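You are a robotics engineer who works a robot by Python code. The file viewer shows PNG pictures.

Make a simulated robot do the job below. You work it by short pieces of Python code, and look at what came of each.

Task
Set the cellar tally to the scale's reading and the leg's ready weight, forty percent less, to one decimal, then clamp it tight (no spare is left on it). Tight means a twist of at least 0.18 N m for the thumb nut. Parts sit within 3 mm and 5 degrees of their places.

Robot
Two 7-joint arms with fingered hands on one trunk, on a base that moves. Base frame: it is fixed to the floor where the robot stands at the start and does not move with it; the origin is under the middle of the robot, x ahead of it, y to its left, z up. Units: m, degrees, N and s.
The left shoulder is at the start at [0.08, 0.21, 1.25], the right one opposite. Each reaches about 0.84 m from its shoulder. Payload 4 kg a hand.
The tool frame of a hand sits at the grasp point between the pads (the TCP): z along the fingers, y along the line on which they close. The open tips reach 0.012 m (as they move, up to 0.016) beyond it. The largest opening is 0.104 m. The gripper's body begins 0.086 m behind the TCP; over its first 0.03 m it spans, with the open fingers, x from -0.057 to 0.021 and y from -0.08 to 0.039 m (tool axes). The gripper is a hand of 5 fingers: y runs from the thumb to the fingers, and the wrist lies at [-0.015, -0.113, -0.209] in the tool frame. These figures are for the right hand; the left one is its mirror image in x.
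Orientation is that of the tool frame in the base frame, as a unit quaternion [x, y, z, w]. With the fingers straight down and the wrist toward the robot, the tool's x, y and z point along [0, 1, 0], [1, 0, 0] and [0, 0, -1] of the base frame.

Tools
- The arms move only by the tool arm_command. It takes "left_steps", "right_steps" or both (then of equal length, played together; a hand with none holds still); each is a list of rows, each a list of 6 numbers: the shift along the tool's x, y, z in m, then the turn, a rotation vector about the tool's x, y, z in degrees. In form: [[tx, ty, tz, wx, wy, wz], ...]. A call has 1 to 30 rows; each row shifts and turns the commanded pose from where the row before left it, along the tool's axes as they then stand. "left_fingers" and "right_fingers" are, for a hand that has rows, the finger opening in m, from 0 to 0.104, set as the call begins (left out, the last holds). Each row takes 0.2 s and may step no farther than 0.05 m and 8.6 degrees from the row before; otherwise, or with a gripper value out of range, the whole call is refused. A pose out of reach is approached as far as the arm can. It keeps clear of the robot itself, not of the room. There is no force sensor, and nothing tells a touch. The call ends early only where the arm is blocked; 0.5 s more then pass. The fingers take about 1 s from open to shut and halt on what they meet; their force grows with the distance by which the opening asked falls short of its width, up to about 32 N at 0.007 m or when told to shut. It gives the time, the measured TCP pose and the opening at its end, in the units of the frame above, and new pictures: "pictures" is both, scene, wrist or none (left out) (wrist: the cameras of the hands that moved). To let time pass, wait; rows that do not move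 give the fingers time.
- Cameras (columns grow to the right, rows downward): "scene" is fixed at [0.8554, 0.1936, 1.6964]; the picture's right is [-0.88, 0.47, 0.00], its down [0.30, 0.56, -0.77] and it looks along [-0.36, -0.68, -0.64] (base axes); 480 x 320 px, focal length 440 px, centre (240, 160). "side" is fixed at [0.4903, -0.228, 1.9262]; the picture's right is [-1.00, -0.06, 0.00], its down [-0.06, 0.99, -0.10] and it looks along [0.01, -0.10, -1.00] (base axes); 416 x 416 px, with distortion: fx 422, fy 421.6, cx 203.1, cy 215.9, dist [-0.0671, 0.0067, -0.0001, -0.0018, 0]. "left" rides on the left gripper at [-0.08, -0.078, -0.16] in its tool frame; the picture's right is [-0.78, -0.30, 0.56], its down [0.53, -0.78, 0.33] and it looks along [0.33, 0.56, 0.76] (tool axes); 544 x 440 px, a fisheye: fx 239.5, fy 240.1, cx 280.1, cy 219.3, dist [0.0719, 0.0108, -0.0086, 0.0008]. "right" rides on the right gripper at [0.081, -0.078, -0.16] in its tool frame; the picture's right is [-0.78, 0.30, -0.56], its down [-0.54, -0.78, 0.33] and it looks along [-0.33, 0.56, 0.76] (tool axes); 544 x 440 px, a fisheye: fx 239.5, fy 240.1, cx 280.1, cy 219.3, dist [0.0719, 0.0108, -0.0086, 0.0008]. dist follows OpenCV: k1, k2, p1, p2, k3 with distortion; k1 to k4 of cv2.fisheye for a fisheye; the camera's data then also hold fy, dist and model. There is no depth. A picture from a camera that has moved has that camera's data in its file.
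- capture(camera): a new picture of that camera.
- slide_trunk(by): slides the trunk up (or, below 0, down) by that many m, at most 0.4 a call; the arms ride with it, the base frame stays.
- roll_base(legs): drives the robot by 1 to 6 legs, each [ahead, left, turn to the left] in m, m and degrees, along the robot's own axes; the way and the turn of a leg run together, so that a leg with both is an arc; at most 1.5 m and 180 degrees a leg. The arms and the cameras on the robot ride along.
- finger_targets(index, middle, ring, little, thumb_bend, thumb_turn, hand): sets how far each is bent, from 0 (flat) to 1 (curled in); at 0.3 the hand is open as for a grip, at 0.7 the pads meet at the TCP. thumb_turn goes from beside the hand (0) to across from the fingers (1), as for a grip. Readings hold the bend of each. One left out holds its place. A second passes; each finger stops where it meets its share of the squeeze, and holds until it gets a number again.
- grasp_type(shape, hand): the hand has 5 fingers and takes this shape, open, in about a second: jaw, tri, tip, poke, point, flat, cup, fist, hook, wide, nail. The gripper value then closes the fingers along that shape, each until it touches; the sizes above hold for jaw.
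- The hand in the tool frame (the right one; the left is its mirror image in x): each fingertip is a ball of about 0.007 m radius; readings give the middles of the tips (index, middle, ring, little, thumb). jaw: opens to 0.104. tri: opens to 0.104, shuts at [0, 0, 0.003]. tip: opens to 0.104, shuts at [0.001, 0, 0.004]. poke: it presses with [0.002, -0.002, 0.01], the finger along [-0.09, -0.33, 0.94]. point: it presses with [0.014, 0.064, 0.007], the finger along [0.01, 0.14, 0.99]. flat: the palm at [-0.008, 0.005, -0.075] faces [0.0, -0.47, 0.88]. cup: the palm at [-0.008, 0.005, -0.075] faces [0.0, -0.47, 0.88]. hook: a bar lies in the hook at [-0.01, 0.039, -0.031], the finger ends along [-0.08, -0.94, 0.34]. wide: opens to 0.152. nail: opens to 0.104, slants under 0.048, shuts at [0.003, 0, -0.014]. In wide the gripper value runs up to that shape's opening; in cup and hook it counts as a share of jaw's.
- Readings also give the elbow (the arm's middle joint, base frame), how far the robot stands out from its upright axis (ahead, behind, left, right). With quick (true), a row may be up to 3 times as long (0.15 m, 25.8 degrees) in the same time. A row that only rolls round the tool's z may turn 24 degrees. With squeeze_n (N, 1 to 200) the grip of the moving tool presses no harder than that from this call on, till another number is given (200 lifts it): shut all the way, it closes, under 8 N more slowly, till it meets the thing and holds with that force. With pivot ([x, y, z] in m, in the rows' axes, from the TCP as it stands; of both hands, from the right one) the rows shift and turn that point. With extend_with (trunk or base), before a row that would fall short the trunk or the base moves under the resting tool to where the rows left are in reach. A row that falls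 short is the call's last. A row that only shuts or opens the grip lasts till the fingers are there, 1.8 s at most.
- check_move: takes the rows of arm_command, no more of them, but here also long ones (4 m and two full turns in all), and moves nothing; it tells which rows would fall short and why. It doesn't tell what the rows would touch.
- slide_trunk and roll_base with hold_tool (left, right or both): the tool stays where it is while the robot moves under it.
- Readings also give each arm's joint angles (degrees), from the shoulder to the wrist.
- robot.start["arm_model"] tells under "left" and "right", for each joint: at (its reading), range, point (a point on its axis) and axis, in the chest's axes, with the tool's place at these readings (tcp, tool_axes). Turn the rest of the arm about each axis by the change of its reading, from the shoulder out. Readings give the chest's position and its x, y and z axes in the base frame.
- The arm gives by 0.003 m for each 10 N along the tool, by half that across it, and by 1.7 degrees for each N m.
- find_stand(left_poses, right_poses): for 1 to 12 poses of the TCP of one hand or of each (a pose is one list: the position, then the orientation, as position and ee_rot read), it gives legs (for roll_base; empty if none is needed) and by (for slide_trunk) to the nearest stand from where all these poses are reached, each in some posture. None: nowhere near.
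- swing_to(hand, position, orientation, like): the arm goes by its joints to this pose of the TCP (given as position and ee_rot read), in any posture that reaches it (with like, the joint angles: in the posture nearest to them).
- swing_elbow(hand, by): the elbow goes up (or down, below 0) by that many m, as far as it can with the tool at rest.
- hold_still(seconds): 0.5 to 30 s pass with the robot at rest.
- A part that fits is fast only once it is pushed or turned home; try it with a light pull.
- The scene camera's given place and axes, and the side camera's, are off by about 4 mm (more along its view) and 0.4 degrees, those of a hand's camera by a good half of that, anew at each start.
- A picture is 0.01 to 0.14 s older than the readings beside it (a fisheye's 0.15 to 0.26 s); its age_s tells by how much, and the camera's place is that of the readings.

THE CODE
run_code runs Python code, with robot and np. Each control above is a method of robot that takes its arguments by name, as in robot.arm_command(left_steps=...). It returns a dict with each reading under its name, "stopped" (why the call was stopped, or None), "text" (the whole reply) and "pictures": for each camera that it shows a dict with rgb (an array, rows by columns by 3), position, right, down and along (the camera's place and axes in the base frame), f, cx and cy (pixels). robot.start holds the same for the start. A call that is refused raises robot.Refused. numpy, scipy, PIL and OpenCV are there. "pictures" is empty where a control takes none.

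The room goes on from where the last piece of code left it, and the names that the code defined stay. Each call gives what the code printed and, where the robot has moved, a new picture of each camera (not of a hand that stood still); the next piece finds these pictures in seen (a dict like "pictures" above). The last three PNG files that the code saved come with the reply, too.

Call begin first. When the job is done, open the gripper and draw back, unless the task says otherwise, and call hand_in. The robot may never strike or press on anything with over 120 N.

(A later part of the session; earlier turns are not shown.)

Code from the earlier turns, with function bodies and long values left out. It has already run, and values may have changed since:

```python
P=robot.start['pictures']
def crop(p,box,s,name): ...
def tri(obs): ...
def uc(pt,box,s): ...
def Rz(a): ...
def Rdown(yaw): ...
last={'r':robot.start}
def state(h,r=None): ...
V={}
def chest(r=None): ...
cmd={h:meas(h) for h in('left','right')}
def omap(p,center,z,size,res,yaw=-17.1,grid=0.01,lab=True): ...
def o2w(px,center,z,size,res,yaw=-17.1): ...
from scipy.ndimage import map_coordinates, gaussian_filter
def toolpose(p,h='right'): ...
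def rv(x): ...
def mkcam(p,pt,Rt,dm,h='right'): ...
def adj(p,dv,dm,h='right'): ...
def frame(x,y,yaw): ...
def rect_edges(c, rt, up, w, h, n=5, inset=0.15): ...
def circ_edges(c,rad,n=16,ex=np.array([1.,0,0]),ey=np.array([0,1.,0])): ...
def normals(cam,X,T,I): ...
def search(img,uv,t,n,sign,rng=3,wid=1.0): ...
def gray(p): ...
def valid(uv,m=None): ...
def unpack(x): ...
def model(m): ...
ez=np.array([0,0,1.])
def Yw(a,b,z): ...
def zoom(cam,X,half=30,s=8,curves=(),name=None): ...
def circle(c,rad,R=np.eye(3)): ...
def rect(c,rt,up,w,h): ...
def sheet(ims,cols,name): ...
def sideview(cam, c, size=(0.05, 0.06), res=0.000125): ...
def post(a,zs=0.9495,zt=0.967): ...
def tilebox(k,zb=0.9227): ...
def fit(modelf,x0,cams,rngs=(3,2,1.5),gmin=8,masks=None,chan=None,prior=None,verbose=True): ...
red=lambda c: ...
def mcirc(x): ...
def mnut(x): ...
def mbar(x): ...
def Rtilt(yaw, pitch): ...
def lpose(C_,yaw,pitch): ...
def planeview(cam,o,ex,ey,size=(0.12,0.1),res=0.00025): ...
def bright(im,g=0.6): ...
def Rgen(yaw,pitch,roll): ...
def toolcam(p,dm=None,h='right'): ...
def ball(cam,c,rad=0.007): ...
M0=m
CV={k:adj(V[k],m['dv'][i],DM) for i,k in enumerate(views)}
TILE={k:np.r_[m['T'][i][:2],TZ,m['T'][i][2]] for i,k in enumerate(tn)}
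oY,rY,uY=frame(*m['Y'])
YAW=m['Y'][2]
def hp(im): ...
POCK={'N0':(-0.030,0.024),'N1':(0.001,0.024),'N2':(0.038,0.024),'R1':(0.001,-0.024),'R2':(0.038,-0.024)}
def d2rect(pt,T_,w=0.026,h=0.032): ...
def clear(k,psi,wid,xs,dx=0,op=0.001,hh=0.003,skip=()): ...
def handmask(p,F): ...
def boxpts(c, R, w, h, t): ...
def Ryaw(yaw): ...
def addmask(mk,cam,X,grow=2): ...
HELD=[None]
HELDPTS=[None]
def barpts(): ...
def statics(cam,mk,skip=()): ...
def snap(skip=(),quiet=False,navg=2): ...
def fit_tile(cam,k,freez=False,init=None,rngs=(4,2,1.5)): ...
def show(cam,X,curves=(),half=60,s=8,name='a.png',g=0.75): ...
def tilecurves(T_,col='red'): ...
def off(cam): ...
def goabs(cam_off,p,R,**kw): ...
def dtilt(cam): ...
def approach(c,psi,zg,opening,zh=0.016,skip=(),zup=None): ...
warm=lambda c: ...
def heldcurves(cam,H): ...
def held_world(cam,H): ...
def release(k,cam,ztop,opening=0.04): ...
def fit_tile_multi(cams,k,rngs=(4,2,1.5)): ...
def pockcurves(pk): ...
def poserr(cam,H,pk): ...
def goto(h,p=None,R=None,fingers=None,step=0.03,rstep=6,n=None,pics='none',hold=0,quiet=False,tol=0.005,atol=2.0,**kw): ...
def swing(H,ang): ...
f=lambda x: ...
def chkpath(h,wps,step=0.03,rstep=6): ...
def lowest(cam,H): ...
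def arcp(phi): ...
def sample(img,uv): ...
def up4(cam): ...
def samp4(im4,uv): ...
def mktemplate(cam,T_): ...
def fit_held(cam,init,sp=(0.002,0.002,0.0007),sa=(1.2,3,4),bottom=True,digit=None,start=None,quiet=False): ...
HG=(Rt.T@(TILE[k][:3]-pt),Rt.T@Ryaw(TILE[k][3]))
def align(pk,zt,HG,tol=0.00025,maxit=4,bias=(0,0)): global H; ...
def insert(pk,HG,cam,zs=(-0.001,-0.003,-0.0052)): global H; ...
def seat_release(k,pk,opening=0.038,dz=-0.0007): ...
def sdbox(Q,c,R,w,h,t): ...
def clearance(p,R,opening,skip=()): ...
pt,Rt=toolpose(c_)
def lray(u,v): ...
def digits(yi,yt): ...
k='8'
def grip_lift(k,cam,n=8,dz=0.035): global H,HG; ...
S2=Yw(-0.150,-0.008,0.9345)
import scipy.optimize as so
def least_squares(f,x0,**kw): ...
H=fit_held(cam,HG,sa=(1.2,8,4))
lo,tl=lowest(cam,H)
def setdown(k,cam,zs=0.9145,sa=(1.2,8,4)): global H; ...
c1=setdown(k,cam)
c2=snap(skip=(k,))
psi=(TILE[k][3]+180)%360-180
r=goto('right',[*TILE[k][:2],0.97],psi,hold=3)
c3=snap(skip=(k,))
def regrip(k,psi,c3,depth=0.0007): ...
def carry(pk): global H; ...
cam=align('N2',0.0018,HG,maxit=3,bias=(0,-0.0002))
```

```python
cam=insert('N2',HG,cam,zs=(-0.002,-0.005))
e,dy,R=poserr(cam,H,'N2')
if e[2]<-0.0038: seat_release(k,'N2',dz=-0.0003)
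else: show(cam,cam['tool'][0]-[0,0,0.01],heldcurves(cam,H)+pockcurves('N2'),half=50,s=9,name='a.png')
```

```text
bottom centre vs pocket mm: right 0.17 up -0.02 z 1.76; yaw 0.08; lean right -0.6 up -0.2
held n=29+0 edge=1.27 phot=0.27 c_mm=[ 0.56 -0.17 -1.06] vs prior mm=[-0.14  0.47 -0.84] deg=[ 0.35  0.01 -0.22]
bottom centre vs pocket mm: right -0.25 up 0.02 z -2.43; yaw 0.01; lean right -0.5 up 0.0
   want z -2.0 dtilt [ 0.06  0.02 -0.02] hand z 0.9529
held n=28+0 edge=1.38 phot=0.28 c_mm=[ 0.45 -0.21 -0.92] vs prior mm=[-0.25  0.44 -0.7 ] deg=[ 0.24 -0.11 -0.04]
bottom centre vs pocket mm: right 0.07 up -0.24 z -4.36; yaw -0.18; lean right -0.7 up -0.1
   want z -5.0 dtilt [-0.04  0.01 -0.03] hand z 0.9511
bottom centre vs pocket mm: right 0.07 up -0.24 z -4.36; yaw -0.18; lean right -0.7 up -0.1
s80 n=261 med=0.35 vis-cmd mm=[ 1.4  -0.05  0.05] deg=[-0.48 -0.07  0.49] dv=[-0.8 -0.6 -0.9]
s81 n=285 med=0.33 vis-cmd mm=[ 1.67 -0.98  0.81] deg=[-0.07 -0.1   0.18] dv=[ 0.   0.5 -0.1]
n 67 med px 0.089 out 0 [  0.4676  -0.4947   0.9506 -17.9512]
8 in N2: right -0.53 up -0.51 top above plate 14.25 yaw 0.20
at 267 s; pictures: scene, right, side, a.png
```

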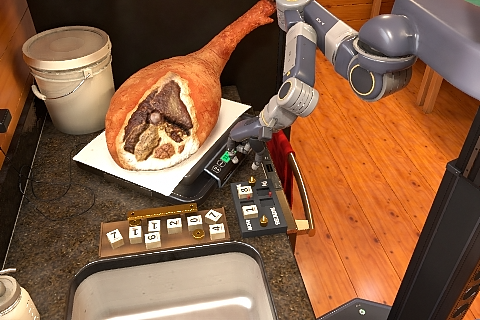

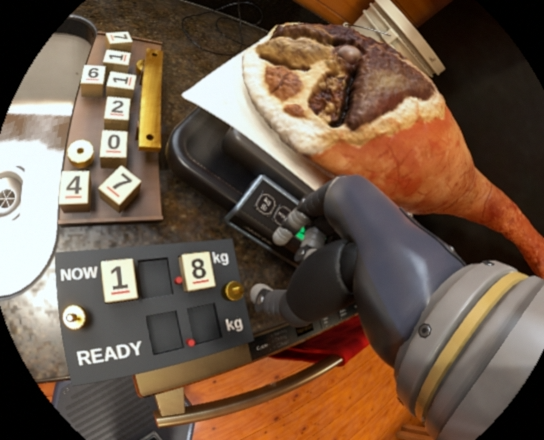

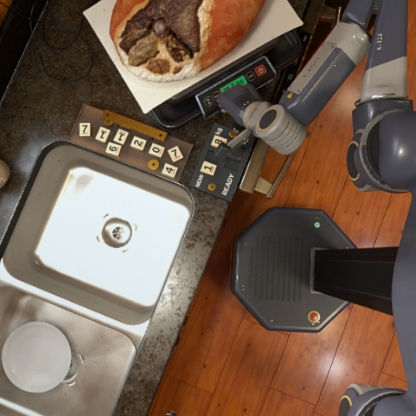

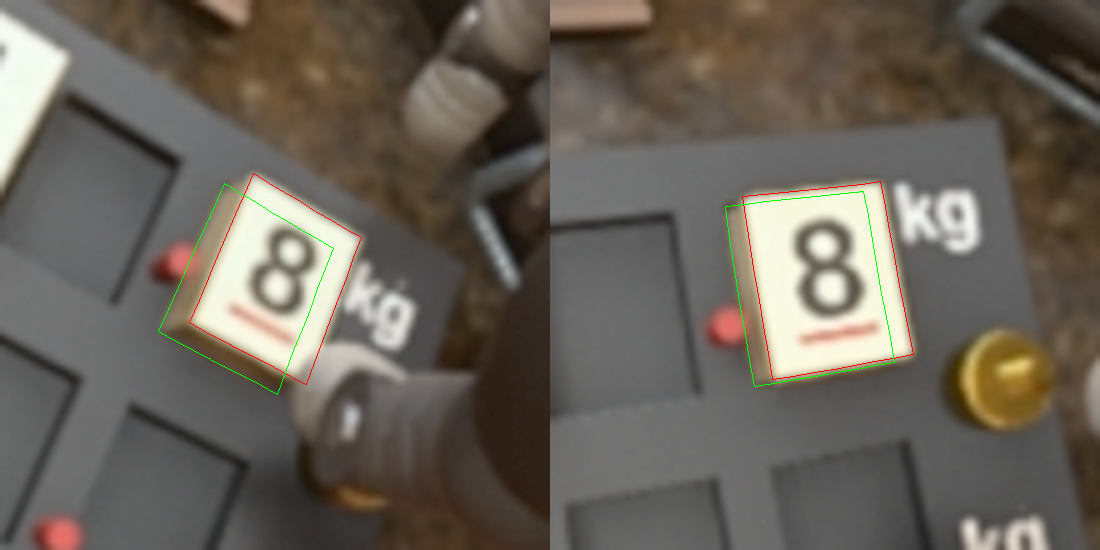

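```python
k='1b'; psi=TILE[k][3]-90; R=Rdown(psi); cc=np.r_[TILE[k][:2],0]
for z in(0.949,0.948,0.947,0.946): print(z,clearance(cc+ez*z,R,0.027))
r=goto('right',[0.58,-0.47,1.02],psi,step=0.025,quiet=True)
r=goto('right',[*cc[:2],1.0],psi,fingers=0.027,step=0.025,hold=2)
r=goto('right',[*cc[:2],0.962],psi,step=0.01,hold=3)
cam=snap(); O=off(cam); t0=dtilt(cam)
for z in(0.952,0.9475):
    r=goabs(O,cc+ez*z,psi,step=0.003,hold=3,quiet=True); cam=snap(); print(np.round((cam['tool'][0]-cc)@R*1e3,2),np.round(dtilt(cam)-t0,2),r['right_fingertips'][0],r['right_fingertips'][4])
show(cam,TILE[k][:3],sum([tilecurves(TILE[j]) for j in('1a','1b','2')],[]),name='a.png')
```

```text
0.949 [('index', [('1b', 1.0), ('1a', 2.3)]), ('thumb', [('1b', 0.7), ('2', 1.0)])]
0.948 [('index', [('1b', 0.7), ('1a', 1.7)]), ('thumb', [('1b', 0.4), ('2', 0.5)])]
0.947 [('index', [('1b', 0.5), ('1a', 1.2)]), ('thumb', [('2', -0.1), ('1b', 0.1)])]
0.946 [('index', [('1b', 0.5), ('1a', 0.6)]), ('thumb', [('2', -0.6), ('1b', 0.0)])]
right t=270.7 p=[ 0.7029 -0.4979  1.0004] yaw=-20.6 tilt=0.4 gap=0.028 err_mm=[ 0.9 -0.1  0.4] err_deg=[-0.41 -0.01 -0.07] q=[53.7, 94.5, -102.9, 89.3, 59.3, -59.3, 68.7] stop=None
right t=272.1 p=[ 0.7033 -0.4981  0.962 ] yaw=-20.5 tilt=0.3 gap=0.028 err_mm=[ 1.3 -0.3  0. ] err_deg=[-0.32  0.06  0.03] q=[53.2, 89.6, -105.7, 88.0, 53.6, -57.1, 70.9] stop=None
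s82 n=129 med=0.34 vis-cmd mm=[1.63 0.18 0.27] deg=[-0.33 -0.06  0.06] dv=[ 1.1  0.  -1.1]
s83 n=127 med=0.33 vis-cmd mm=[ 2.5  -0.21 -0.09] deg=[-0.3  -0.31  0.16] dv=[-0.3 -0.2 -1. ]
[  -0.06    0.95 -951.63] [ 0.04 -0.25  0.1 ] [0.0001, 0.0209, 0.0044] [0.0001, -0.0232, 0.0032]
s84 n=121 med=0.35 vis-cmd mm=[2.27 0.12 0.21] deg=[-0.16 -0.27  0.12] dv=[-0.4  0.7 -0.7]
[   0.16    0.62 -947.44] [ 0.17 -0.22  0.07] [0.0001, 0.0209, 0.0044] [0.0001, -0.0232, 0.0032]
at 275 s; pictures: scene, right, side, a.png
```

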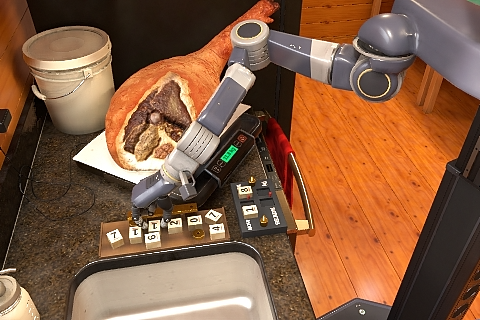

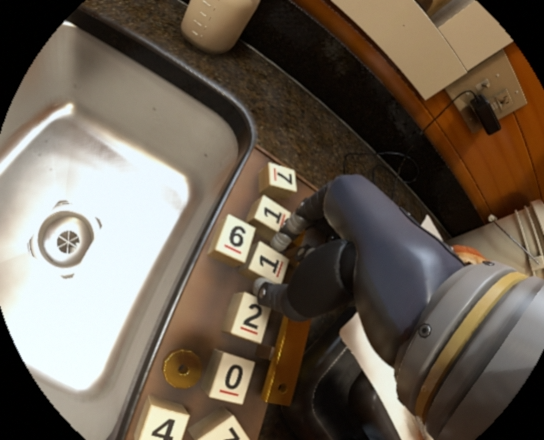

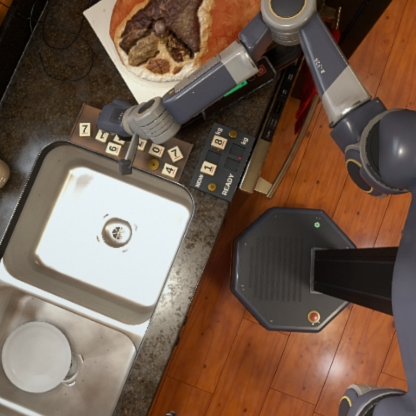

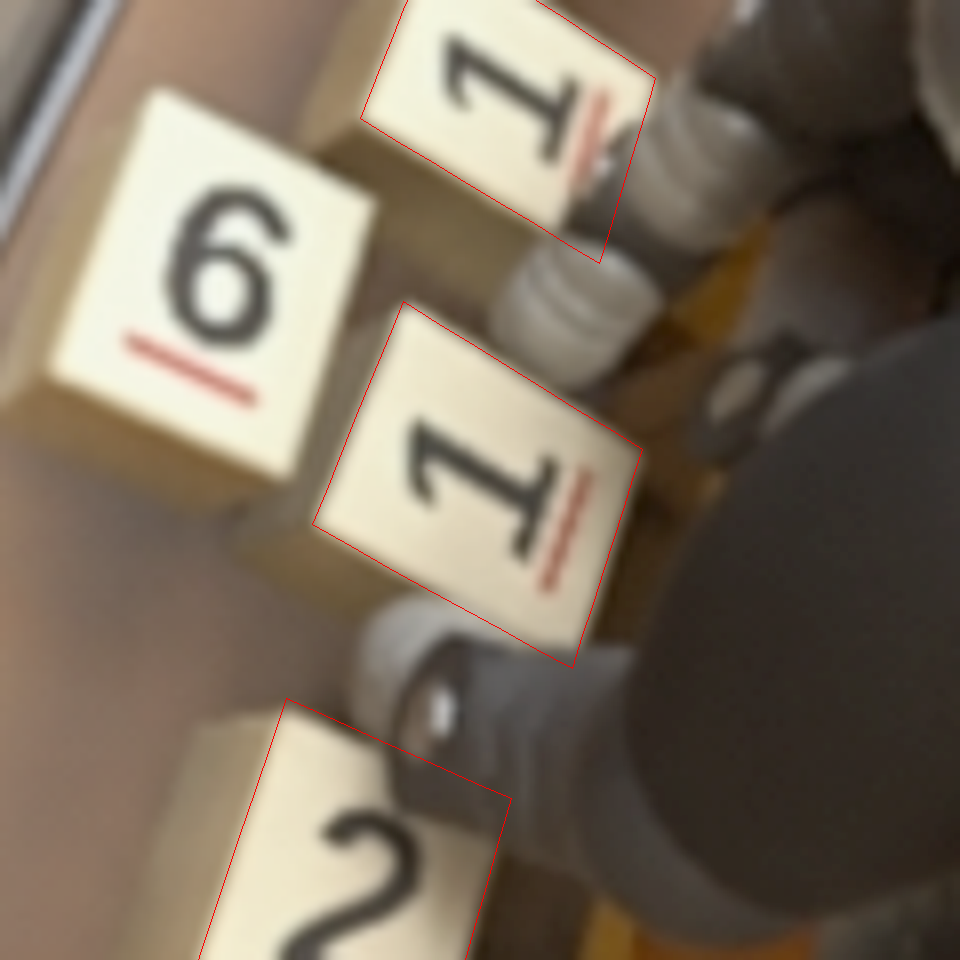

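```python
O=off(cam)
r=goabs(O,cc+ez*0.9470-R[:,1]*0.0015,psi,fingers=0.034,hold=4,quiet=True); print(r['right_fingertips'][0],r['right_fingertips'][4])
r=goabs(O,cc+ez*0.9460-R[:,1]*0.0005,psi,fingers=0.028,hold=4,quiet=True); print(r['right_fingertips'][0],r['right_fingertips'][4])
sk=('1a','2','1b'); cam=snap(sk)
for z in(0.9438,0.9418):
    r=goabs(O,cc+ez*z,psi,step=0.0015,hold=3,quiet=True); cam=snap(sk); print(np.round((cam['tool'][0]-cc)@R*1e3,2),np.round(dtilt(cam)-t0,2),r['right_fingertips'][0],r['right_fingertips'][4])
for j in sk: T_=fit_tile(cam,j,rngs=(5,3,1.5)); print(j,np.round((T_-TILE[j])*[1e3,1e3,1e3,1],2))
show(cam,TILE[k][:3],sum([tilecurves(TILE[j]) for j in('1a','1b','2')],[]),name='a.png',half=80,s=6)
```

```text
[0.0, 0.0232, 0.0039] [-0.0001, -0.0246, 0.0033]
[-0.0004, 0.0197, 0.0037] [-0.0003, -0.018, 0.0039]
s85 n=81 med=0.34 vis-cmd mm=[ 1.92  0.29 -0.03] deg=[-0.22  0.09  0.23] dv=[ 0.3  0.2 -1.1]
s86 n=78 med=0.34 vis-cmd mm=[2.15 0.2  0.42] deg=[-0.16  0.04  0.21] dv=[-0.1  0.6 -0.7]
[   0.03   -0.14 -944.01] [0.18 0.1  0.16] [0.0, 0.021, 0.0038] [-0.0003, -0.018, 0.0039]
s87 n=78 med=0.35 vis-cmd mm=[ 2.19 -0.38  0.16] deg=[-0.19  0.09  0.2 ] dv=[-0.2 -0.4 -0.2]
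[  -0.49    0.1  -941.75] [0.14 0.15 0.15] [0.0, 0.021, 0.0038] [0.0, -0.0186, 0.0032]
n 26 med px 0.09 out 0 [ 0.7483 -0.5012  0.9423 76.486 ]
1a [ 2.1  -0.58 -0.    4.59]
n 19 med px 0.003 out 0 [  0.66    -0.4843   0.9423 -18.1136]
2 [ 0.55 -0.49 -0.   -0.31]
n 27 med px 0.093 out 2 [ 0.7035 -0.4988  0.9423 70.6168]
1b [ 1.42 -0.93 -0.    1.16]
at 280 s; pictures: scene, right, side, a.png
```

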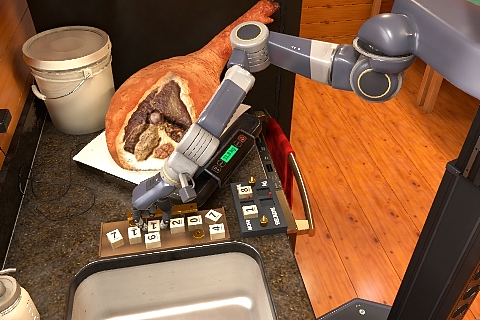

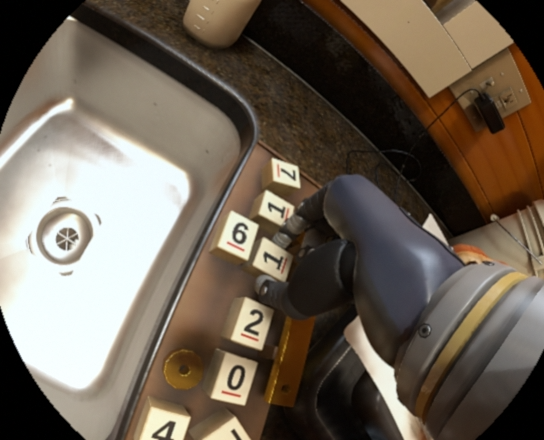

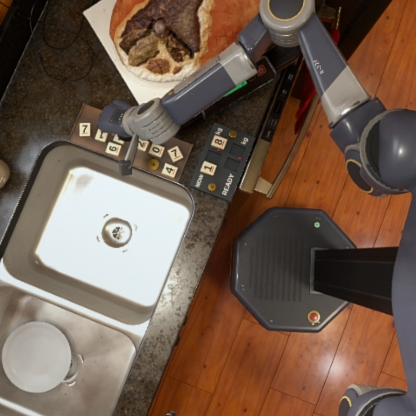

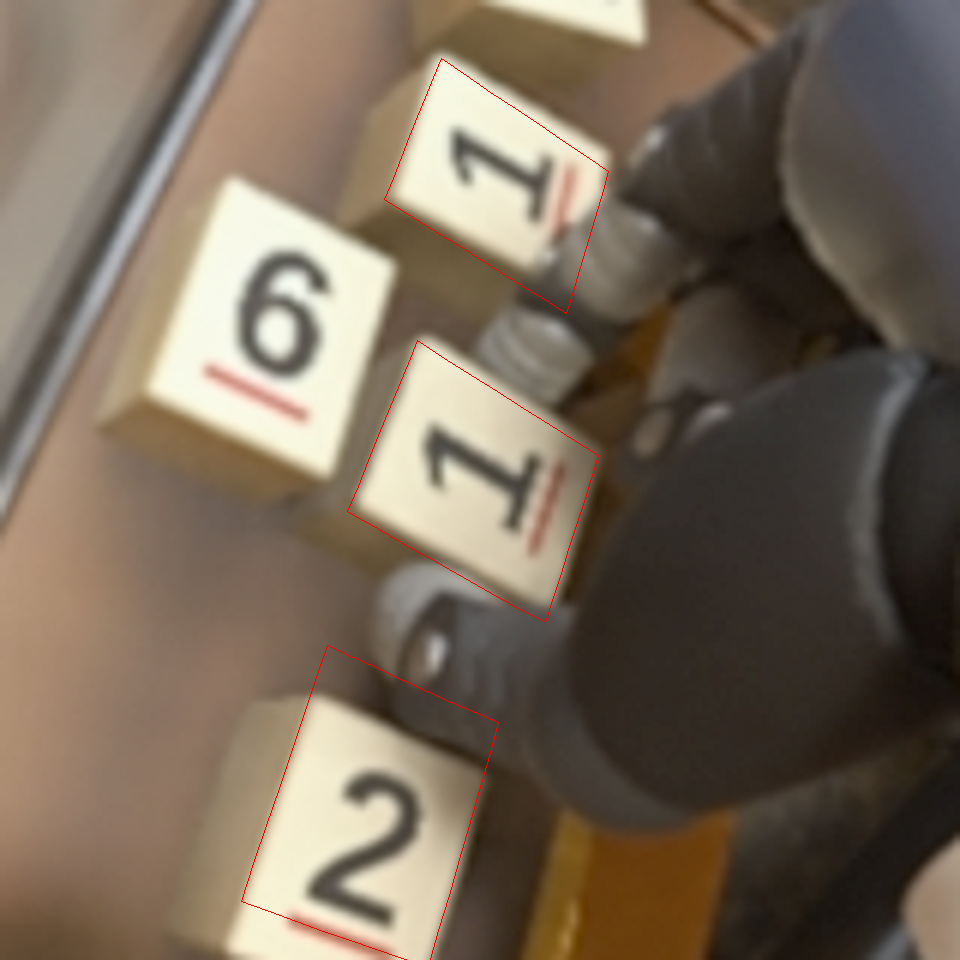

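```python
TILE['2'][:2]-=uY[:2]*0.006
for j in sk: TILE[j]=fit_tile(cam,j,rngs=(4,2,1.5))
cam=grip_lift(k,cam,dz=0.065)
for j in ('2','1a'): T_=fit_tile(cam,j,rngs=(2,1.5)); print(j,T_-TILE[j])
show(cam,cam['tool'][0]-[0,0,0.005],heldcurves(cam,H)+sum([tilecurves(TILE[j],'lime') for j in('1a','2','6')],[]),name='a.png',half=80,s=6)
```

```text
n 26 med px 0.09 out 0 [ 0.7483 -0.5012  0.9423 76.486 ]
n 30 med px 0.1 out 0 [  0.6534  -0.4822   0.9423 -18.1385]
n 27 med px 0.093 out 2 [ 0.7035 -0.4988  0.9423 70.6168]
gap 0.0252 [0.0002, 0.0182, 0.0038] [-0.0004, -0.0161, 0.0022]
right t=284.3 p=[ 0.7025 -0.4981  1.0073] yaw=-20.5 tilt=0.4 gap=0.0252 err_mm=[ 2.7 -0.2  0.7] err_deg=[-0.17  0.14  0.21] q=[54.3, 93.2, -101.1, 89.4, 59.1, -60.7, 67.2] stop=None
s88 n=135 med=0.34 vis-cmd mm=[ 2.49  0.04 -0.2 ] deg=[-0.19  0.14  0.21] dv=[-0.9  0.  -0.4]
held n=27+0 edge=1.13 phot=0.24 c_mm=[ 0.42  1.51 -0.85] vs prior mm=[ 0.3  -0.04 -0.31] deg=[ 0.3  -0.75  0.67]
n 37 med px 0.018 out 0 [  0.6533  -0.4821   0.9423 -18.2312]
2 [-0.0001  0.     -0.     -0.0927]
n 34 med px 0.094 out 1 [ 0.7483 -0.5011  0.9423 76.1599]
1a [ 0.0001  0.0001 -0.     -0.3261]
at 284 s; pictures: scene, right, side, a.png
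```

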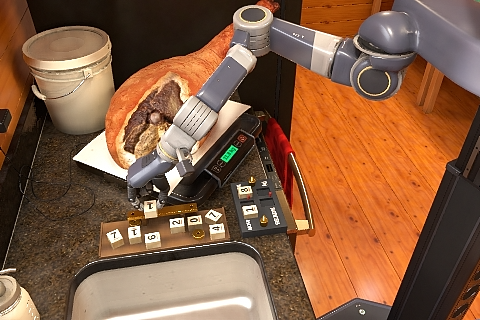

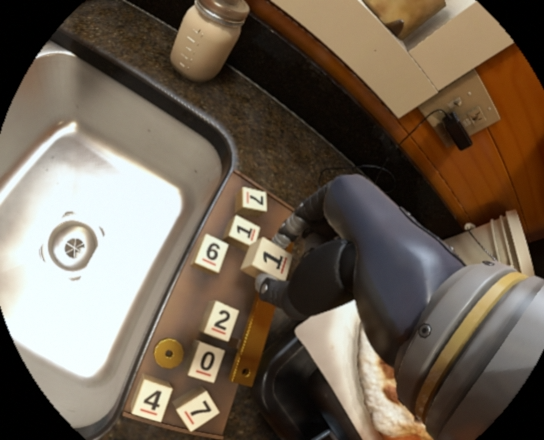

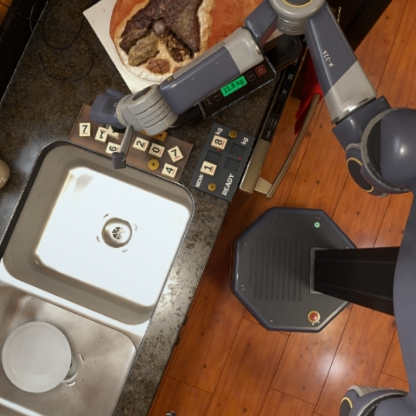

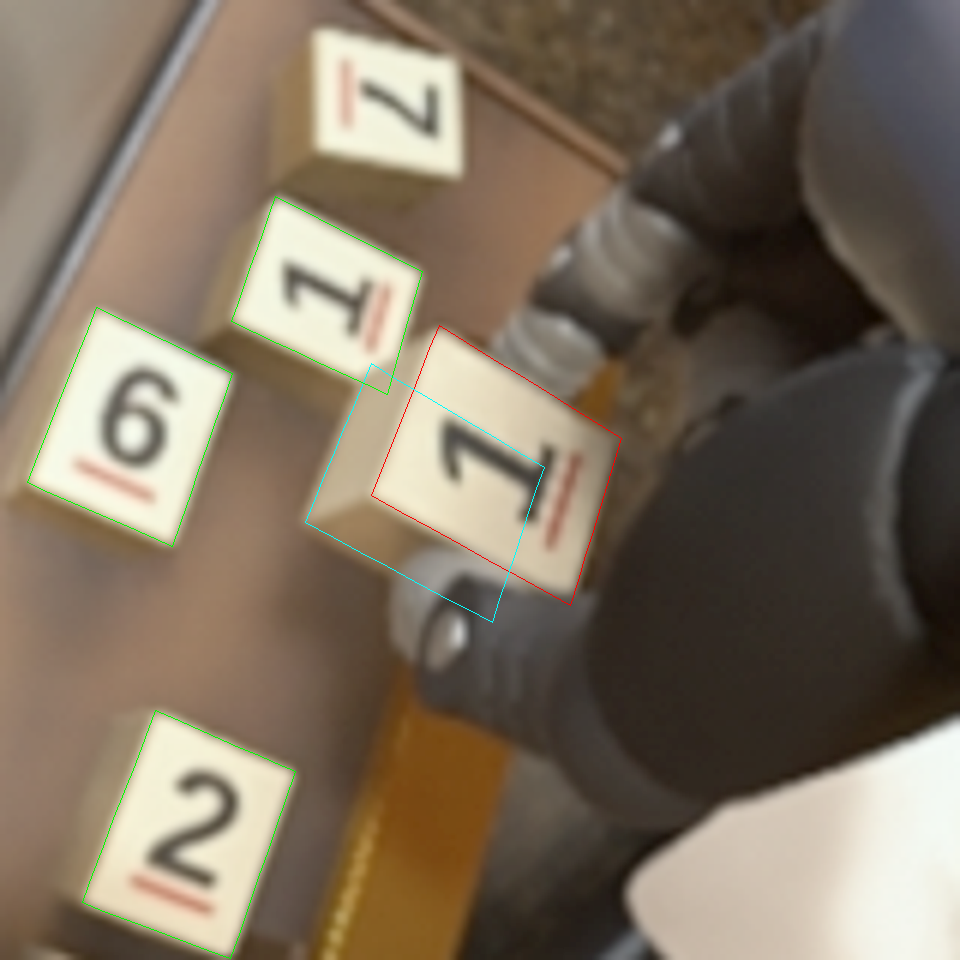

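```python
def turn_over(k,put):
    global H
    goto('right',[0.60,-0.41,1.007],-30,step=0.025,quiet=True)
    goto('right',[*S2[:2],0.995],put,step=0.02,hold=1)
    goto('right',[*S2[:2],0.945],put,step=0.012,hold=3)
    cam=snap(); H=fit_held(cam,HG,start=H); print(lowest(cam,H))
    c1=setdown(k,cam); psi=(TILE[k][3]+180)%360-180; print('psi',psi)
    goto('right',[*TILE[k][:2],0.98],step=0.015,quiet=True)
    goto('right',[*TILE[k][:2],0.975],psi,hold=3); c3=snap(skip=(k,))
    TILE[k]=fit_tile(c3,k,rngs=(4,2,1.5))
    sheet([show(c,TILE[k][:3],tilecurves(TILE[k]),half=40,s=5,name=None) for c in(c1,c3)],2,'b.png')
    return psi,c3
psi,c3=turn_over(k,-45)
cam=regrip(k,psi,c3)
cam=carry('N1')
cam=align('N1',0.018,HG,maxit=1)
show(cam,cam['tool'][0]-[0,0,0.01],heldcurves(cam,H)+pockcurves('N1'),half=60,s=8,name='a.png')
```

```text
right t=288.9 p=[ 0.4983 -0.3083  0.994 ] yaw=-44.8 tilt=0.3 gap=0.0241 err_mm=[ 2.3 -1.6 -1. ] err_deg=[-0.19  0.17  0.18] q=[19.2, 95.7, -106.9, 119.5, 65.8, -103.5, 145.4] stop=None
right t=290.6 p=[ 0.497  -0.3077  0.9441] yaw=-44.8 tilt=0.3 gap=0.0241 err_mm=[ 1.  -1.  -0.9] err_deg=[-0.19  0.17  0.18] q=[17.9, 89.9, -114.1, 117.2, 58.6, -100.4, 148.2] stop=None
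s89 n=86 med=0.67 vis-cmd mm=[ 1.26 -1.36 -1.17] deg=[-0.03 -0.08  0.25] dv=[0.1 0.2 0. ]
held n=30+12 edge=1.31 phot=0.27 c_mm=[ 1.09  1.09 -1.41] vs prior mm=[ 0.97 -0.47 -0.87] deg=[ 0.42 -1.04  0.95]
(array([[ 0.5191, -0.306 ,  0.925 ],
       [ 0.5006, -0.2878,  0.925 ]]), np.float64(0.8492080192890072))
s90 n=87 med=0.97 vis-cmd mm=[ 1.55 -1.45 -0.17] deg=[-0.03 -0.13  0.26] dv=[-0.3 -0.8 -0. ]
held n=30+0 edge=1.20 phot=0.27 c_mm=[ 0.49  1.85 -1.09] vs prior mm=[ 0.37  0.3  -0.56] deg=[ 0.28 -1.28  1.28]
(array([[ 0.5011, -0.2889,  0.9141],
       [ 0.5195, -0.3073,  0.9141]]), np.float64(1.0742879557720477))
s91 n=82 med=0.68 vis-cmd mm=[ 1.16 -1.54 -1.28] deg=[-0.13 -0.05  0.24] dv=[-0.5 -0.2  0.1]
n 37 med px 0.102 out 1 [ 0.4991 -0.3084  0.9345 45.503 ]
moved [-0.17  0.72 -0.    0.45]
psi 45.503033302506395
right t=301.2 p=[ 0.5007 -0.3105  0.9727] yaw=46.0 tilt=0.4 gap=0.0408 err_mm=[ 1.6 -2.1 -2.3] err_deg=[-0.4  -0.08  0.45] q=[56.9, 100.1, -115.8, 125.0, 57.6, -30.9, 39.9] stop=None
s92 n=115 med=0.33 vis-cmd mm=[-0.34 -0.6  -1.36] deg=[-0.16  0.07  0.47] dv=[ 0.   1.3 -0.4]
n 25 med px 0.098 out 0 [ 0.4991 -0.308   0.9345 45.728 ]
n 25 med px 0.09 out 0 [ 0.4992 -0.308   0.9345 45.6643]
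s93 n=76 med=0.42 vis-cmd mm=[-0.91 -1.45 -0.53] deg=[-0.09  0.1   0.38] dv=[-0.5  0.9 -0.3]
s94 n=67 med=0.39 vis-cmd mm=[-1.   -0.94 -1.11] deg=[-0.31  0.39  0.25] dv=[-1.3 -0.4  0.8]
s95 n=62 med=0.40 vis-cmd mm=[-0.89 -1.82 -0.26] deg=[-0.34  0.4   0.24] dv=[-1.3  0.7  0. ]
tool [ 0.4992 -0.3083  0.9341] want [ 0.4992 -0.308   0.9338] tilt change [-0.25  0.3  -0.14] gap 0.0408
n 3 med px 0.0 out 0 [  0.4284  -0.2851   0.9345 254.5157]
tile in tool mm [ 66.71 -33.19  -0.16]
gap 0.0279 [0.0001, 0.0203, 0.0042] [-0.0003, -0.0218, 0.0031]
right t=310.2 p=[ 0.5005 -0.3085  0.9947] yaw=45.3 tilt=0.4 gap=0.0268 err_mm=[ 0.4 -2.  -1.6] err_deg=[-0.46  0.13  0.21] q=[59.2, 99.4, -108.8, 126.2, 65.1, -36.3, 34.2] stop=None
s96 n=143 med=0.33 vis-cmd mm=[-0.6  -1.19 -1.29] deg=[-0.34  0.23  0.26] dv=[-0.8  1.  -0.3]
held n=2+0 edge=1.76 phot=0.48 c_mm=[ 69.86 -36.33   0.3 ] vs prior mm=[ 3.15 -3.13  0.46] deg=[0.26 0.51 1.11]
right t=316.4 p=[ 0.482  -0.4618  1.0001] yaw=-18.0 tilt=0.5 gap=0.0269 err_mm=[ 2.6 -1.6  2.1] err_deg=[-0.48  0.08  0.17] q=[81.3, 91.5, -103.8, 138.3, 42.9, -73.4, 84.6] stop=None
right t=317.5 p=[ 0.4809 -0.4616  0.9791] yaw=-18.0 tilt=0.5 gap=0.0269 err_mm=[ 1.5 -1.4  1.1] err_deg=[-0.48  0.08  0.17] q=[81.2, 88.2, -109.2, 137.4, 36.4, -72.7, 85.7] stop=None
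s97 n=217 med=0.35 vis-cmd mm=[ 0.78 -0.88  1.35] deg=[-0.36 -0.07  0.33] dv=[ 0.4 -0.  -1.5]
held n=0+1 edge=0.79 phot=1.57 c_mm=[ 69.92 -38.19  -9.01] vs prior mm=[ 3.2  -4.99 -8.85] deg=[-2.22 -1.79 -1.22]
bottom centre vs pocket mm: right -68.42 up -36.62 z 31.55; yaw -149.29; lean right -2.1 up -2.8
held n=1+1 edge=1.17 phot=1.57 c_mm=[ 69.94 -38.33  -9.59] vs prior mm=[ 3.22 -5.14 -9.43] deg=[-1.87 -2.24 -0.56]
bottom centre vs pocket mm: right -68.29 up -36.88 z 32.09; yaw -149.95; lean right -2.6 up -2.5
held n=7+2 edge=1.38 phot=2.05 c_mm=[ 71.09 -37.39  -0.55] vs prior mm=[ 4.38 -4.2  -0.39] deg=[  0.81 -10.38   2.39]
bottom centre vs pocket mm: right 148.90 up 36.07 z 10.22; yaw -3.13; lean right 8.5 up -5.4
at 324 s; pictures: scene, right, side, b.png, a.png
```

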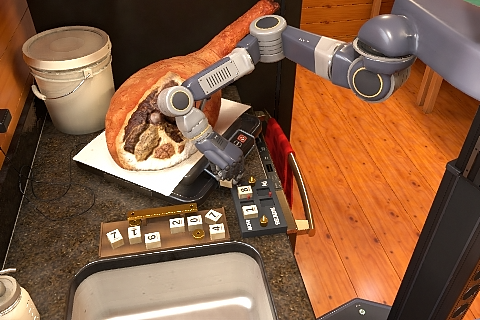

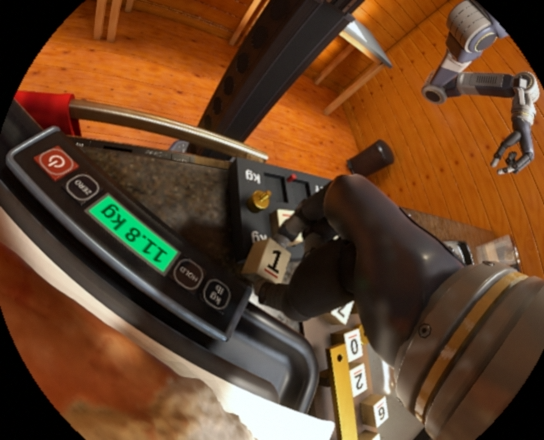

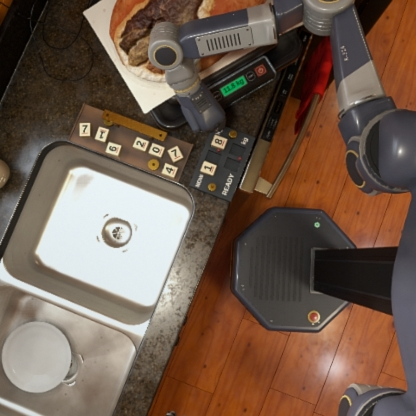

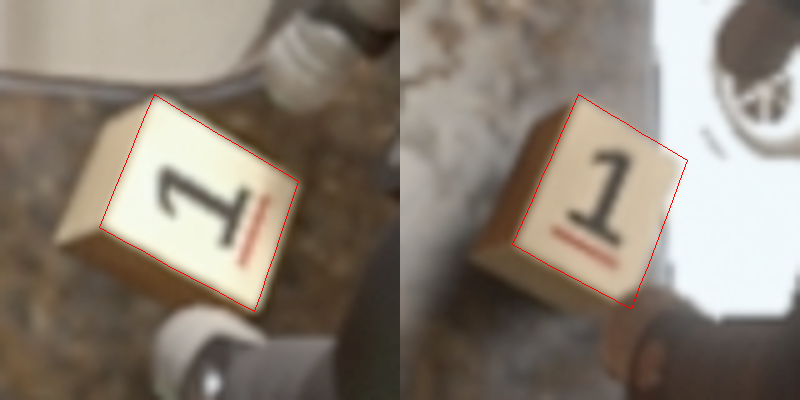

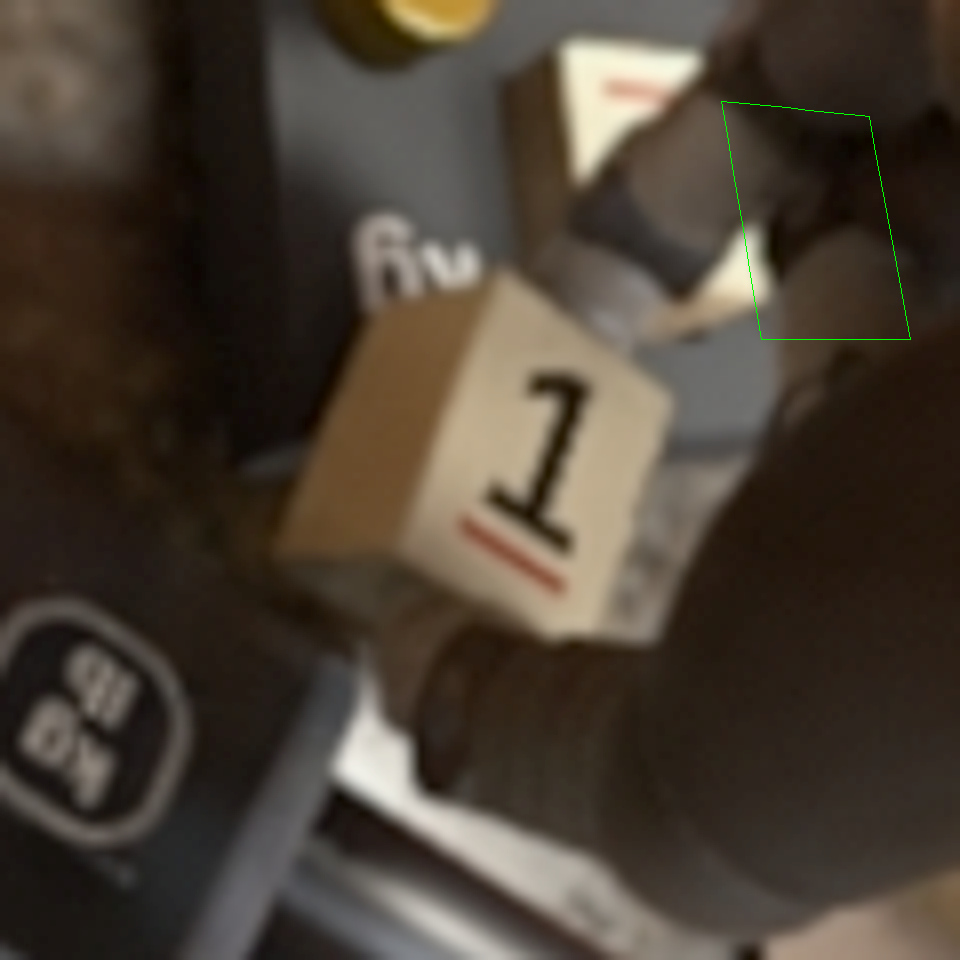

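```python
state('right'); print(last['r']['right_elbow'], cam['position'], cam['tool'][0], (cam['tool'][0]-oY)@rY,(cam['tool'][0]-oY)@uY)
def diffimg(a,b): return np.clip(np.abs(gaussian_filter(a.astype(float),(0.7,0.7,0))-gaussian_filter(b.astype(float),(0.7,0.7,0)))*3,0,255).astype(np.uint8)
sc=seen['scene']['rgb']; sd=seen['side']['rgb']
crop(np.vstack([sc[0:250,60:330],diffimg(sc,P['scene']['rgb'])[0:250,60:330]]),(0,0,270,500),2.5,'a.png')
crop(sd,(90,0,300,210),5,'b.png')
crop(sc,(140,70,290,240),6,'c.png')
```

```text
right t=324.0 p=[ 0.4943 -0.5378  0.9664] yaw=131.8 tilt=0.1 gap=0.0262 err_mm=[ 1.1 -1.2  2.5] err_deg=[-0.04  0.11  0.04] q=[67.9, 86.2, -100.4, 77.9, 119.7, -99.0, -121.9] stop=None
[0.2921, -0.6853, 1.2326] [ 0.4869 -0.6489  1.1243] [ 0.4924 -0.5398  0.9655] 0.07260837431563716 0.061195970836547924
at 324 s; pictures: a.png, b.png, c.png
```

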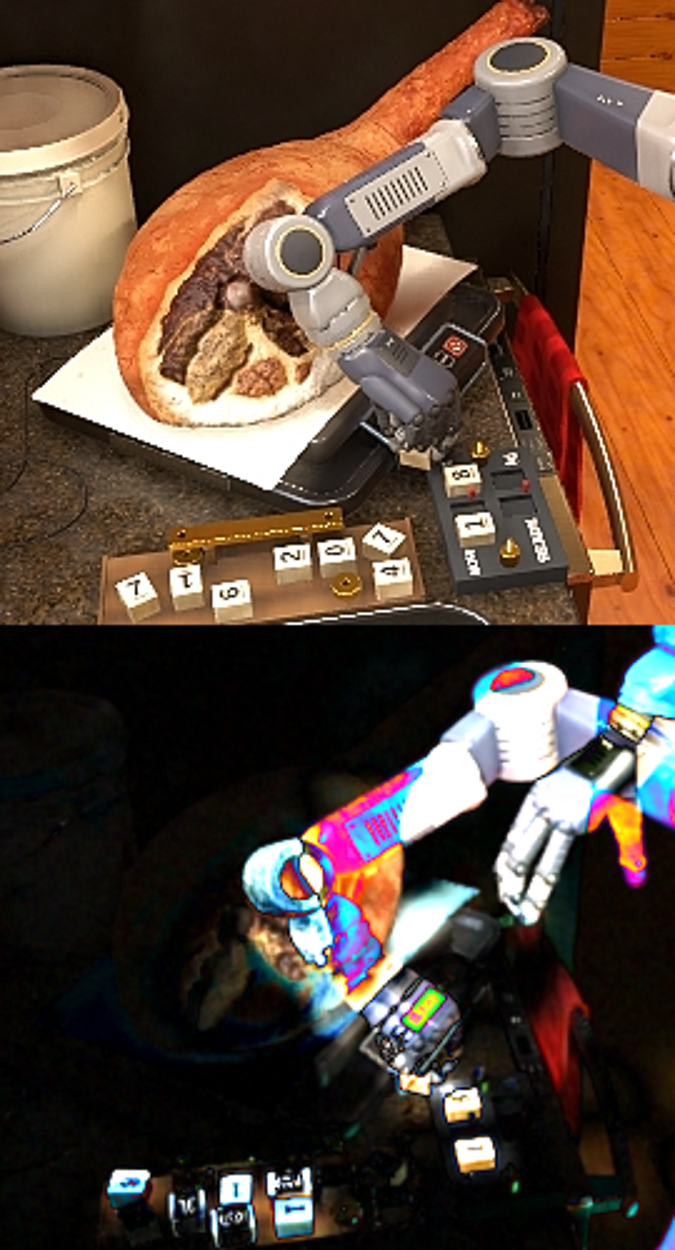

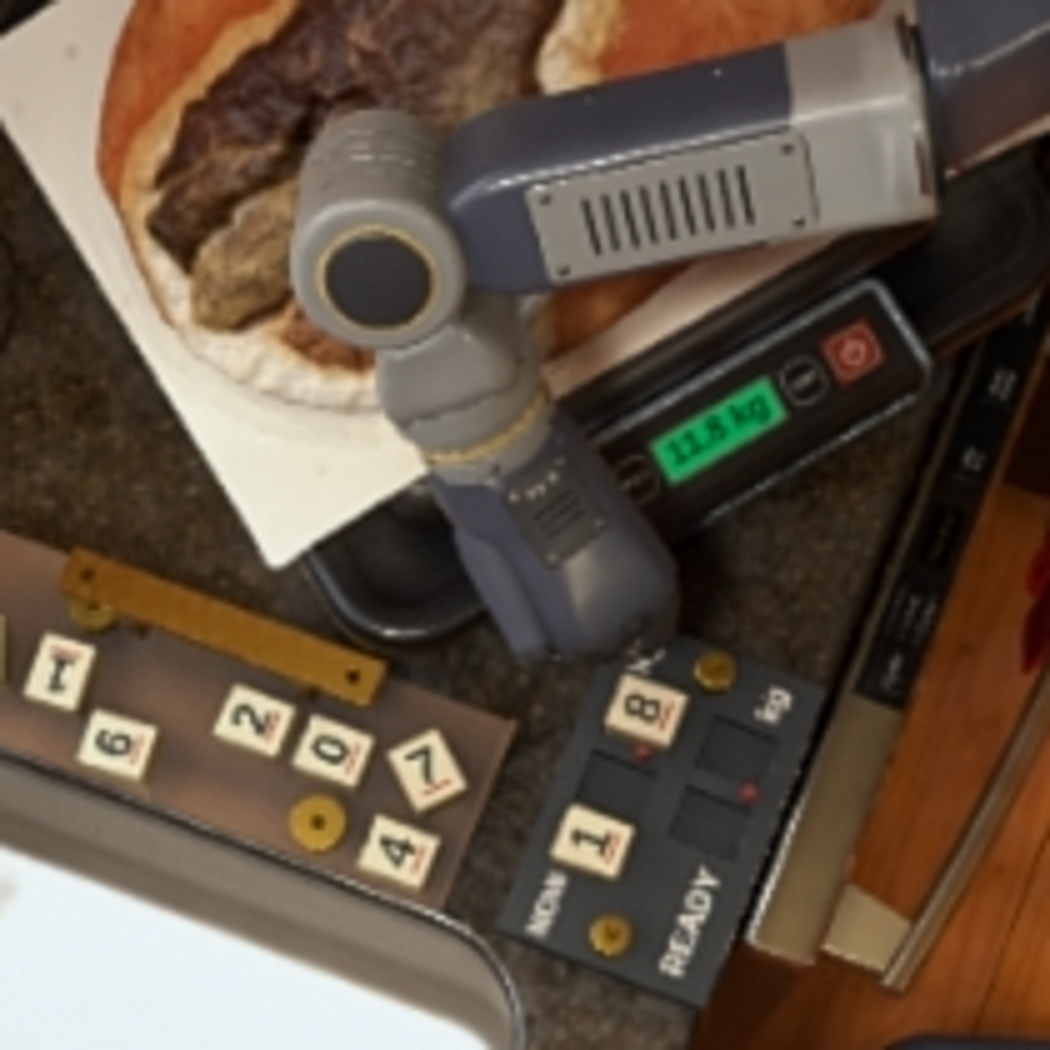

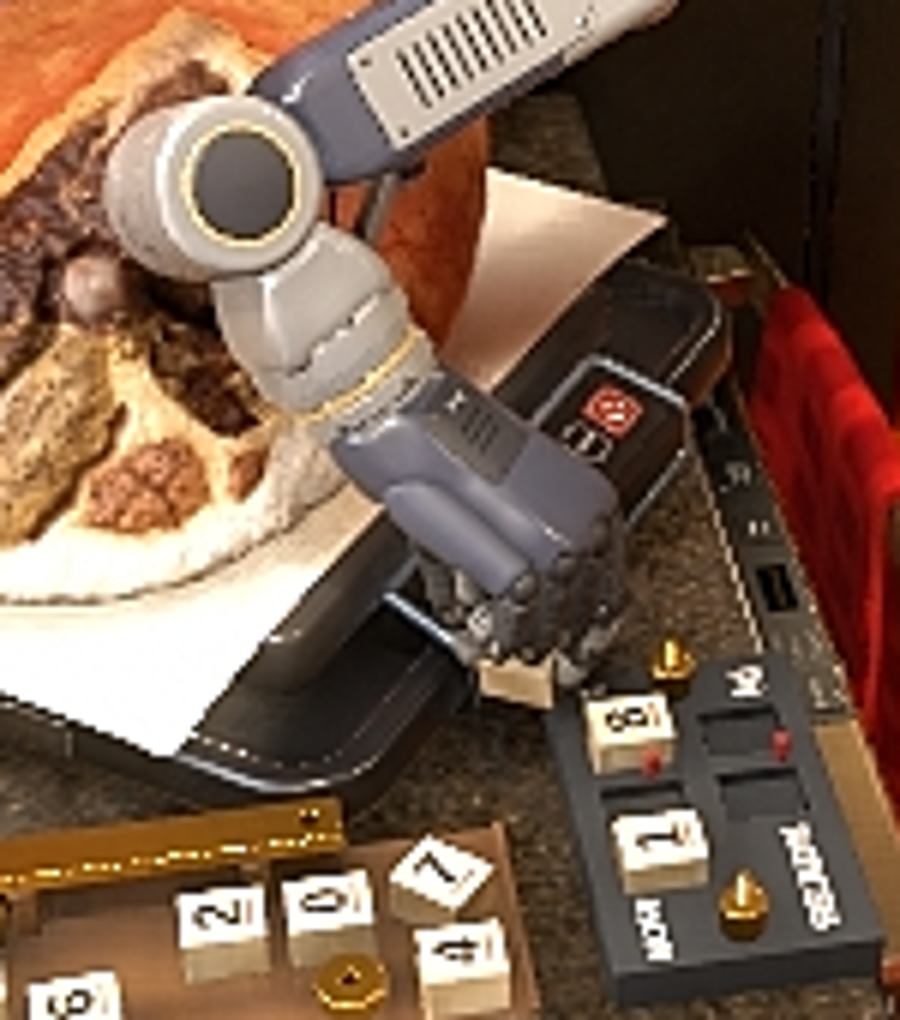

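```python
r=goto('right',cmd['right'][0]+[0,0,0.06],step=0.01,hold=1)
r=goto('right',Yw(0.0,0.02,1.025),None,step=0.015)
r=goto('right',None,YAW,rstep=5,hold=2)
_fit=fit
def fit_tile(cam,k,freez=False,init=None,rngs=(4,2,1.5)):
    T_=TILE[k] if init is None else np.array(init,float)
    def mod(x):
        o,rt,up=frame(x[0],x[1],x[3]); e=rect_edges(o+ez*x[2],rt,up,M0['tw'],M0['th'],9,0.1); return e,[1]*len(e)
    x=fit(mod,T_,[cam],rngs,10,[cam['mask']],prior=lambda x:np.array([(x[0]-T_[0])/0.004,(x[1]-T_[1])/0.004,(x[2]-T_[2])/(0.01 if freez else 0.00002),(x[3]-T_[3])/4]))
    assert np.linalg.norm(x[:2]-T_[:2])<0.007 and abs(x[3]-T_[3])<9, 'tile fit jumped'
    return x
def align(pk,zt,HG,tol=0.00025,maxit=4,bias=(0,0),**kw):
    global H
    for i in range(maxit+1):
        cam=snap(quiet=True); H=fit_held(cam,HG,start=H,**kw); HELDPTS[0]=boxpts(*H,.026,.032,.02); e,dy,R=poserr(cam,H,pk)
        e=e-bias[0]*rY-bias[1]*uY
        assert np.linalg.norm(e[:2])<0.005 and abs(dy)<4 and abs(e[2]-zt)<0.025 and np.linalg.norm(H[0])<0.008 and R[2,2]>np.cos(np.radians(4)), 'implausible'
        if (np.abs([e@rY,e@uY]).max()<tol and abs(e[2]-zt)<0.0006 and abs(dy)<0.35) or i==maxit: return cam
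        goto('right',cmd['right'][0]-e+ez*zt,Rz(-dy)@cmd['right'][1],step=0.003,hold=3,quiet=True)
TILE[k]=np.array([0.4992,-0.308,0.9345,45.66]); pt,Rt=V['s95']['tool']; HG=(Rt.T@(TILE[k][:3]-pt),Rt.T@Ryaw(TILE[k][3])); HELDPTS[0]=boxpts(*HG,.026,.032,.02)
cam=snap(); print('earlier:'); H=fit_held(V['s97'],HG); print('now:'); H=fit_held(cam,swing(HG,-0),sa=(2,15,4),sp=(0.003,0.002,0.002)); print(lowest(cam,H))
for j in('1c','8'): print(j,fit_tile(cam,j,rngs=(2,1.5))-TILE[j])
show(cam,cam['tool'][0]-[0,0,0.01],heldcurves(cam,H),half=60,s=8,name='a.png')
```

```text
right t=325.8 p=[ 0.4951 -0.5385  1.0269] yaw=131.8 tilt=0.1 gap=0.0285 err_mm=[ 1.9 -1.9  3. ] err_deg=[-0.04  0.11  0.04] q=[68.6, 93.9, -96.6, 79.6, 126.9, -103.4, -119.1] stop=None
right t=327.5 p=[ 0.4771 -0.459   1.0255] yaw=131.8 tilt=0.2 gap=0.0268 err_mm=[ 1.2 -1.   0.5] err_deg=[-0.15  0.07  0.04] q=[66.0, 93.5, -95.7, 92.3, 128.7, -94.8, -106.1] stop=None
right t=334.5 p=[ 0.48   -0.4595  1.0281] yaw=-17.8 tilt=0.6 gap=0.0271 err_mm=[ 4.1 -1.5  3.1] err_deg=[-0.6  -0.15  0.33] q=[82.1, 96.8, -95.9, 139.9, 52.1, -74.3, 83.6] stop=None
Traceback (most recent call last):
  File "code59", line 4, in <module>
    r=goto('right',None,YAW,rstep=5,hold=2)
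  File "code35", line 16, in goto
    state(h); raise RuntimeError('pose not reached')
              ^^^^^^^^^^^^^^^^^^^^^^^^^^^^^^^^^^^^^^
RuntimeError: pose not reached
at 335 s; pictures: scene, right, side
```

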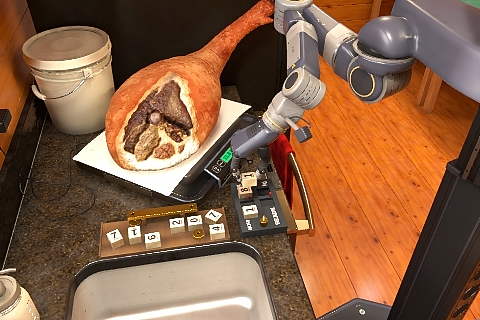

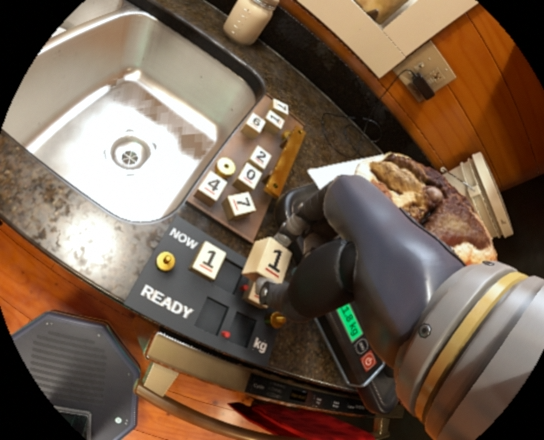

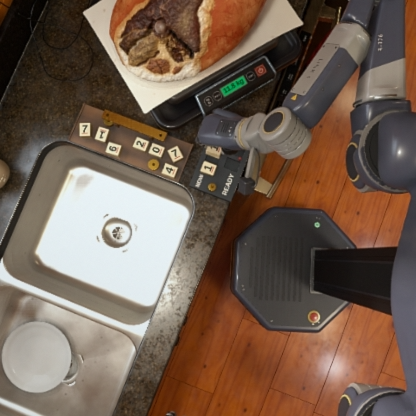

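```python
def fit_tile(cam,k,freez=False,init=None,rngs=(4,2,1.5)):
    T_=TILE[k] if init is None else np.array(init,float)
    def mod(x):
        o,rt,up=frame(x[0],x[1],x[3]); e=rect_edges(o+ez*x[2],rt,up,M0['tw'],M0['th'],9,0.1); return e,[1]*len(e)
    x=fit(mod,T_,[cam],rngs,10,[cam['mask']],prior=lambda x:np.array([(x[0]-T_[0])/0.004,(x[1]-T_[1])/0.004,(x[2]-T_[2])/(0.01 if freez else 0.00002),(x[3]-T_[3])/4]))
    assert np.linalg.norm(x[:2]-T_[:2])<0.007 and abs(x[3]-T_[3])<9, 'tile fit jumped'
    return x
def align(pk,zt,HG,tol=0.00025,maxit=4,bias=(0,0),**kw):
    global H
    for i in range(maxit+1):
        cam=snap(quiet=True); H=fit_held(cam,HG,start=H,**kw); HELDPTS[0]=boxpts(*H,.026,.032,.02); e,dy,R=poserr(cam,H,pk)
        e=e-bias[0]*rY-bias[1]*uY
        assert np.linalg.norm(e[:2])<0.005 and abs(dy)<4 and abs(e[2]-zt)<0.025 and np.linalg.norm(H[0])<0.008 and R[2,2]>np.cos(np.radians(4)), 'implausible'
        if (np.abs([e@rY,e@uY]).max()<tol and abs(e[2]-zt)<0.0006 and abs(dy)<0.35) or i==maxit: return cam
        goto('right',cmd['right'][0]-e+ez*zt,Rz(-dy)@cmd['right'][1],step=0.003,hold=3,quiet=True)
def sync(cam):
    assert np.linalg.norm(cam['tool'][0]-cmd['right'][0])<0.008
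    cmd['right']=(cam['tool'][0].copy(),cam['tool'][1].copy())
TILE[k]=np.array([0.4992,-0.308,0.9345,45.66]); pt,Rt=V['s95']['tool']; HG=(Rt.T@(TILE[k][:3]-pt),Rt.T@Ryaw(TILE[k][3])); HELDPTS[0]=boxpts(*HG,.026,.032,.02)
cam=snap(); sync(cam)
r=goto('right',Yw(0.001,0.024,0.99),YAW,step=0.01,hold=3); cam=snap()
print('earlier:'); H=fit_held(V['s97'],HG); print('now:'); H=fit_held(cam,HG,sa=(2,15,4),sp=(0.003,0.002,0.002)); print(lowest(cam,H))
show(cam,cam['tool'][0]-[0,0,0.01],heldcurves(cam,H)+tilecurves(TILE['1c'],'lime')+tilecurves(TILE['8'],'lime'),half=60,s=8,name='a.png')
```

```text
s100 n=217 med=0.33 vis-cmd mm=[ 2.18 -1.58  2.19] deg=[-0.46 -0.38  0.38] dv=[-0.9 -0.4  0.1]
right t=336.2 p=[ 0.4771 -0.459   0.9881] yaw=-18.4 tilt=0.2 gap=0.0272 err_mm=[-2.3  1.2 -1.9] err_deg=[ 0.19  0.13 -0.24] q=[81.3, 90.4, -106.6, 138.3, 40.0, -72.9, 86.2] stop=None
s101 n=213 med=0.43 vis-cmd mm=[-1.59  0.81 -1.4 ] deg=[ 0.24  0.01 -0.12] dv=[-1.1 -0.5 -0.1]
earlier:
held n=23+12 edge=1.34 phot=0.21 c_mm=[ 0.71 -0.38 -1.25] vs prior mm=[ 0.48 -0.62 -0.83] deg=[-0.11  1.1  -0.45]
now:
held n=14+13 edge=1.12 phot=0.26 c_mm=[-1.27  0.22 -2.19] vs prior mm=[-1.49 -0.02 -1.76] deg=[-0.9  10.37 -0.2 ]
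(array([[ 0.4601, -0.4646,  0.9684],
       [ 0.4905, -0.4744,  0.9691]]), np.float64(10.624300966268898))
at 336 s; pictures: scene, right, side, a.png
```

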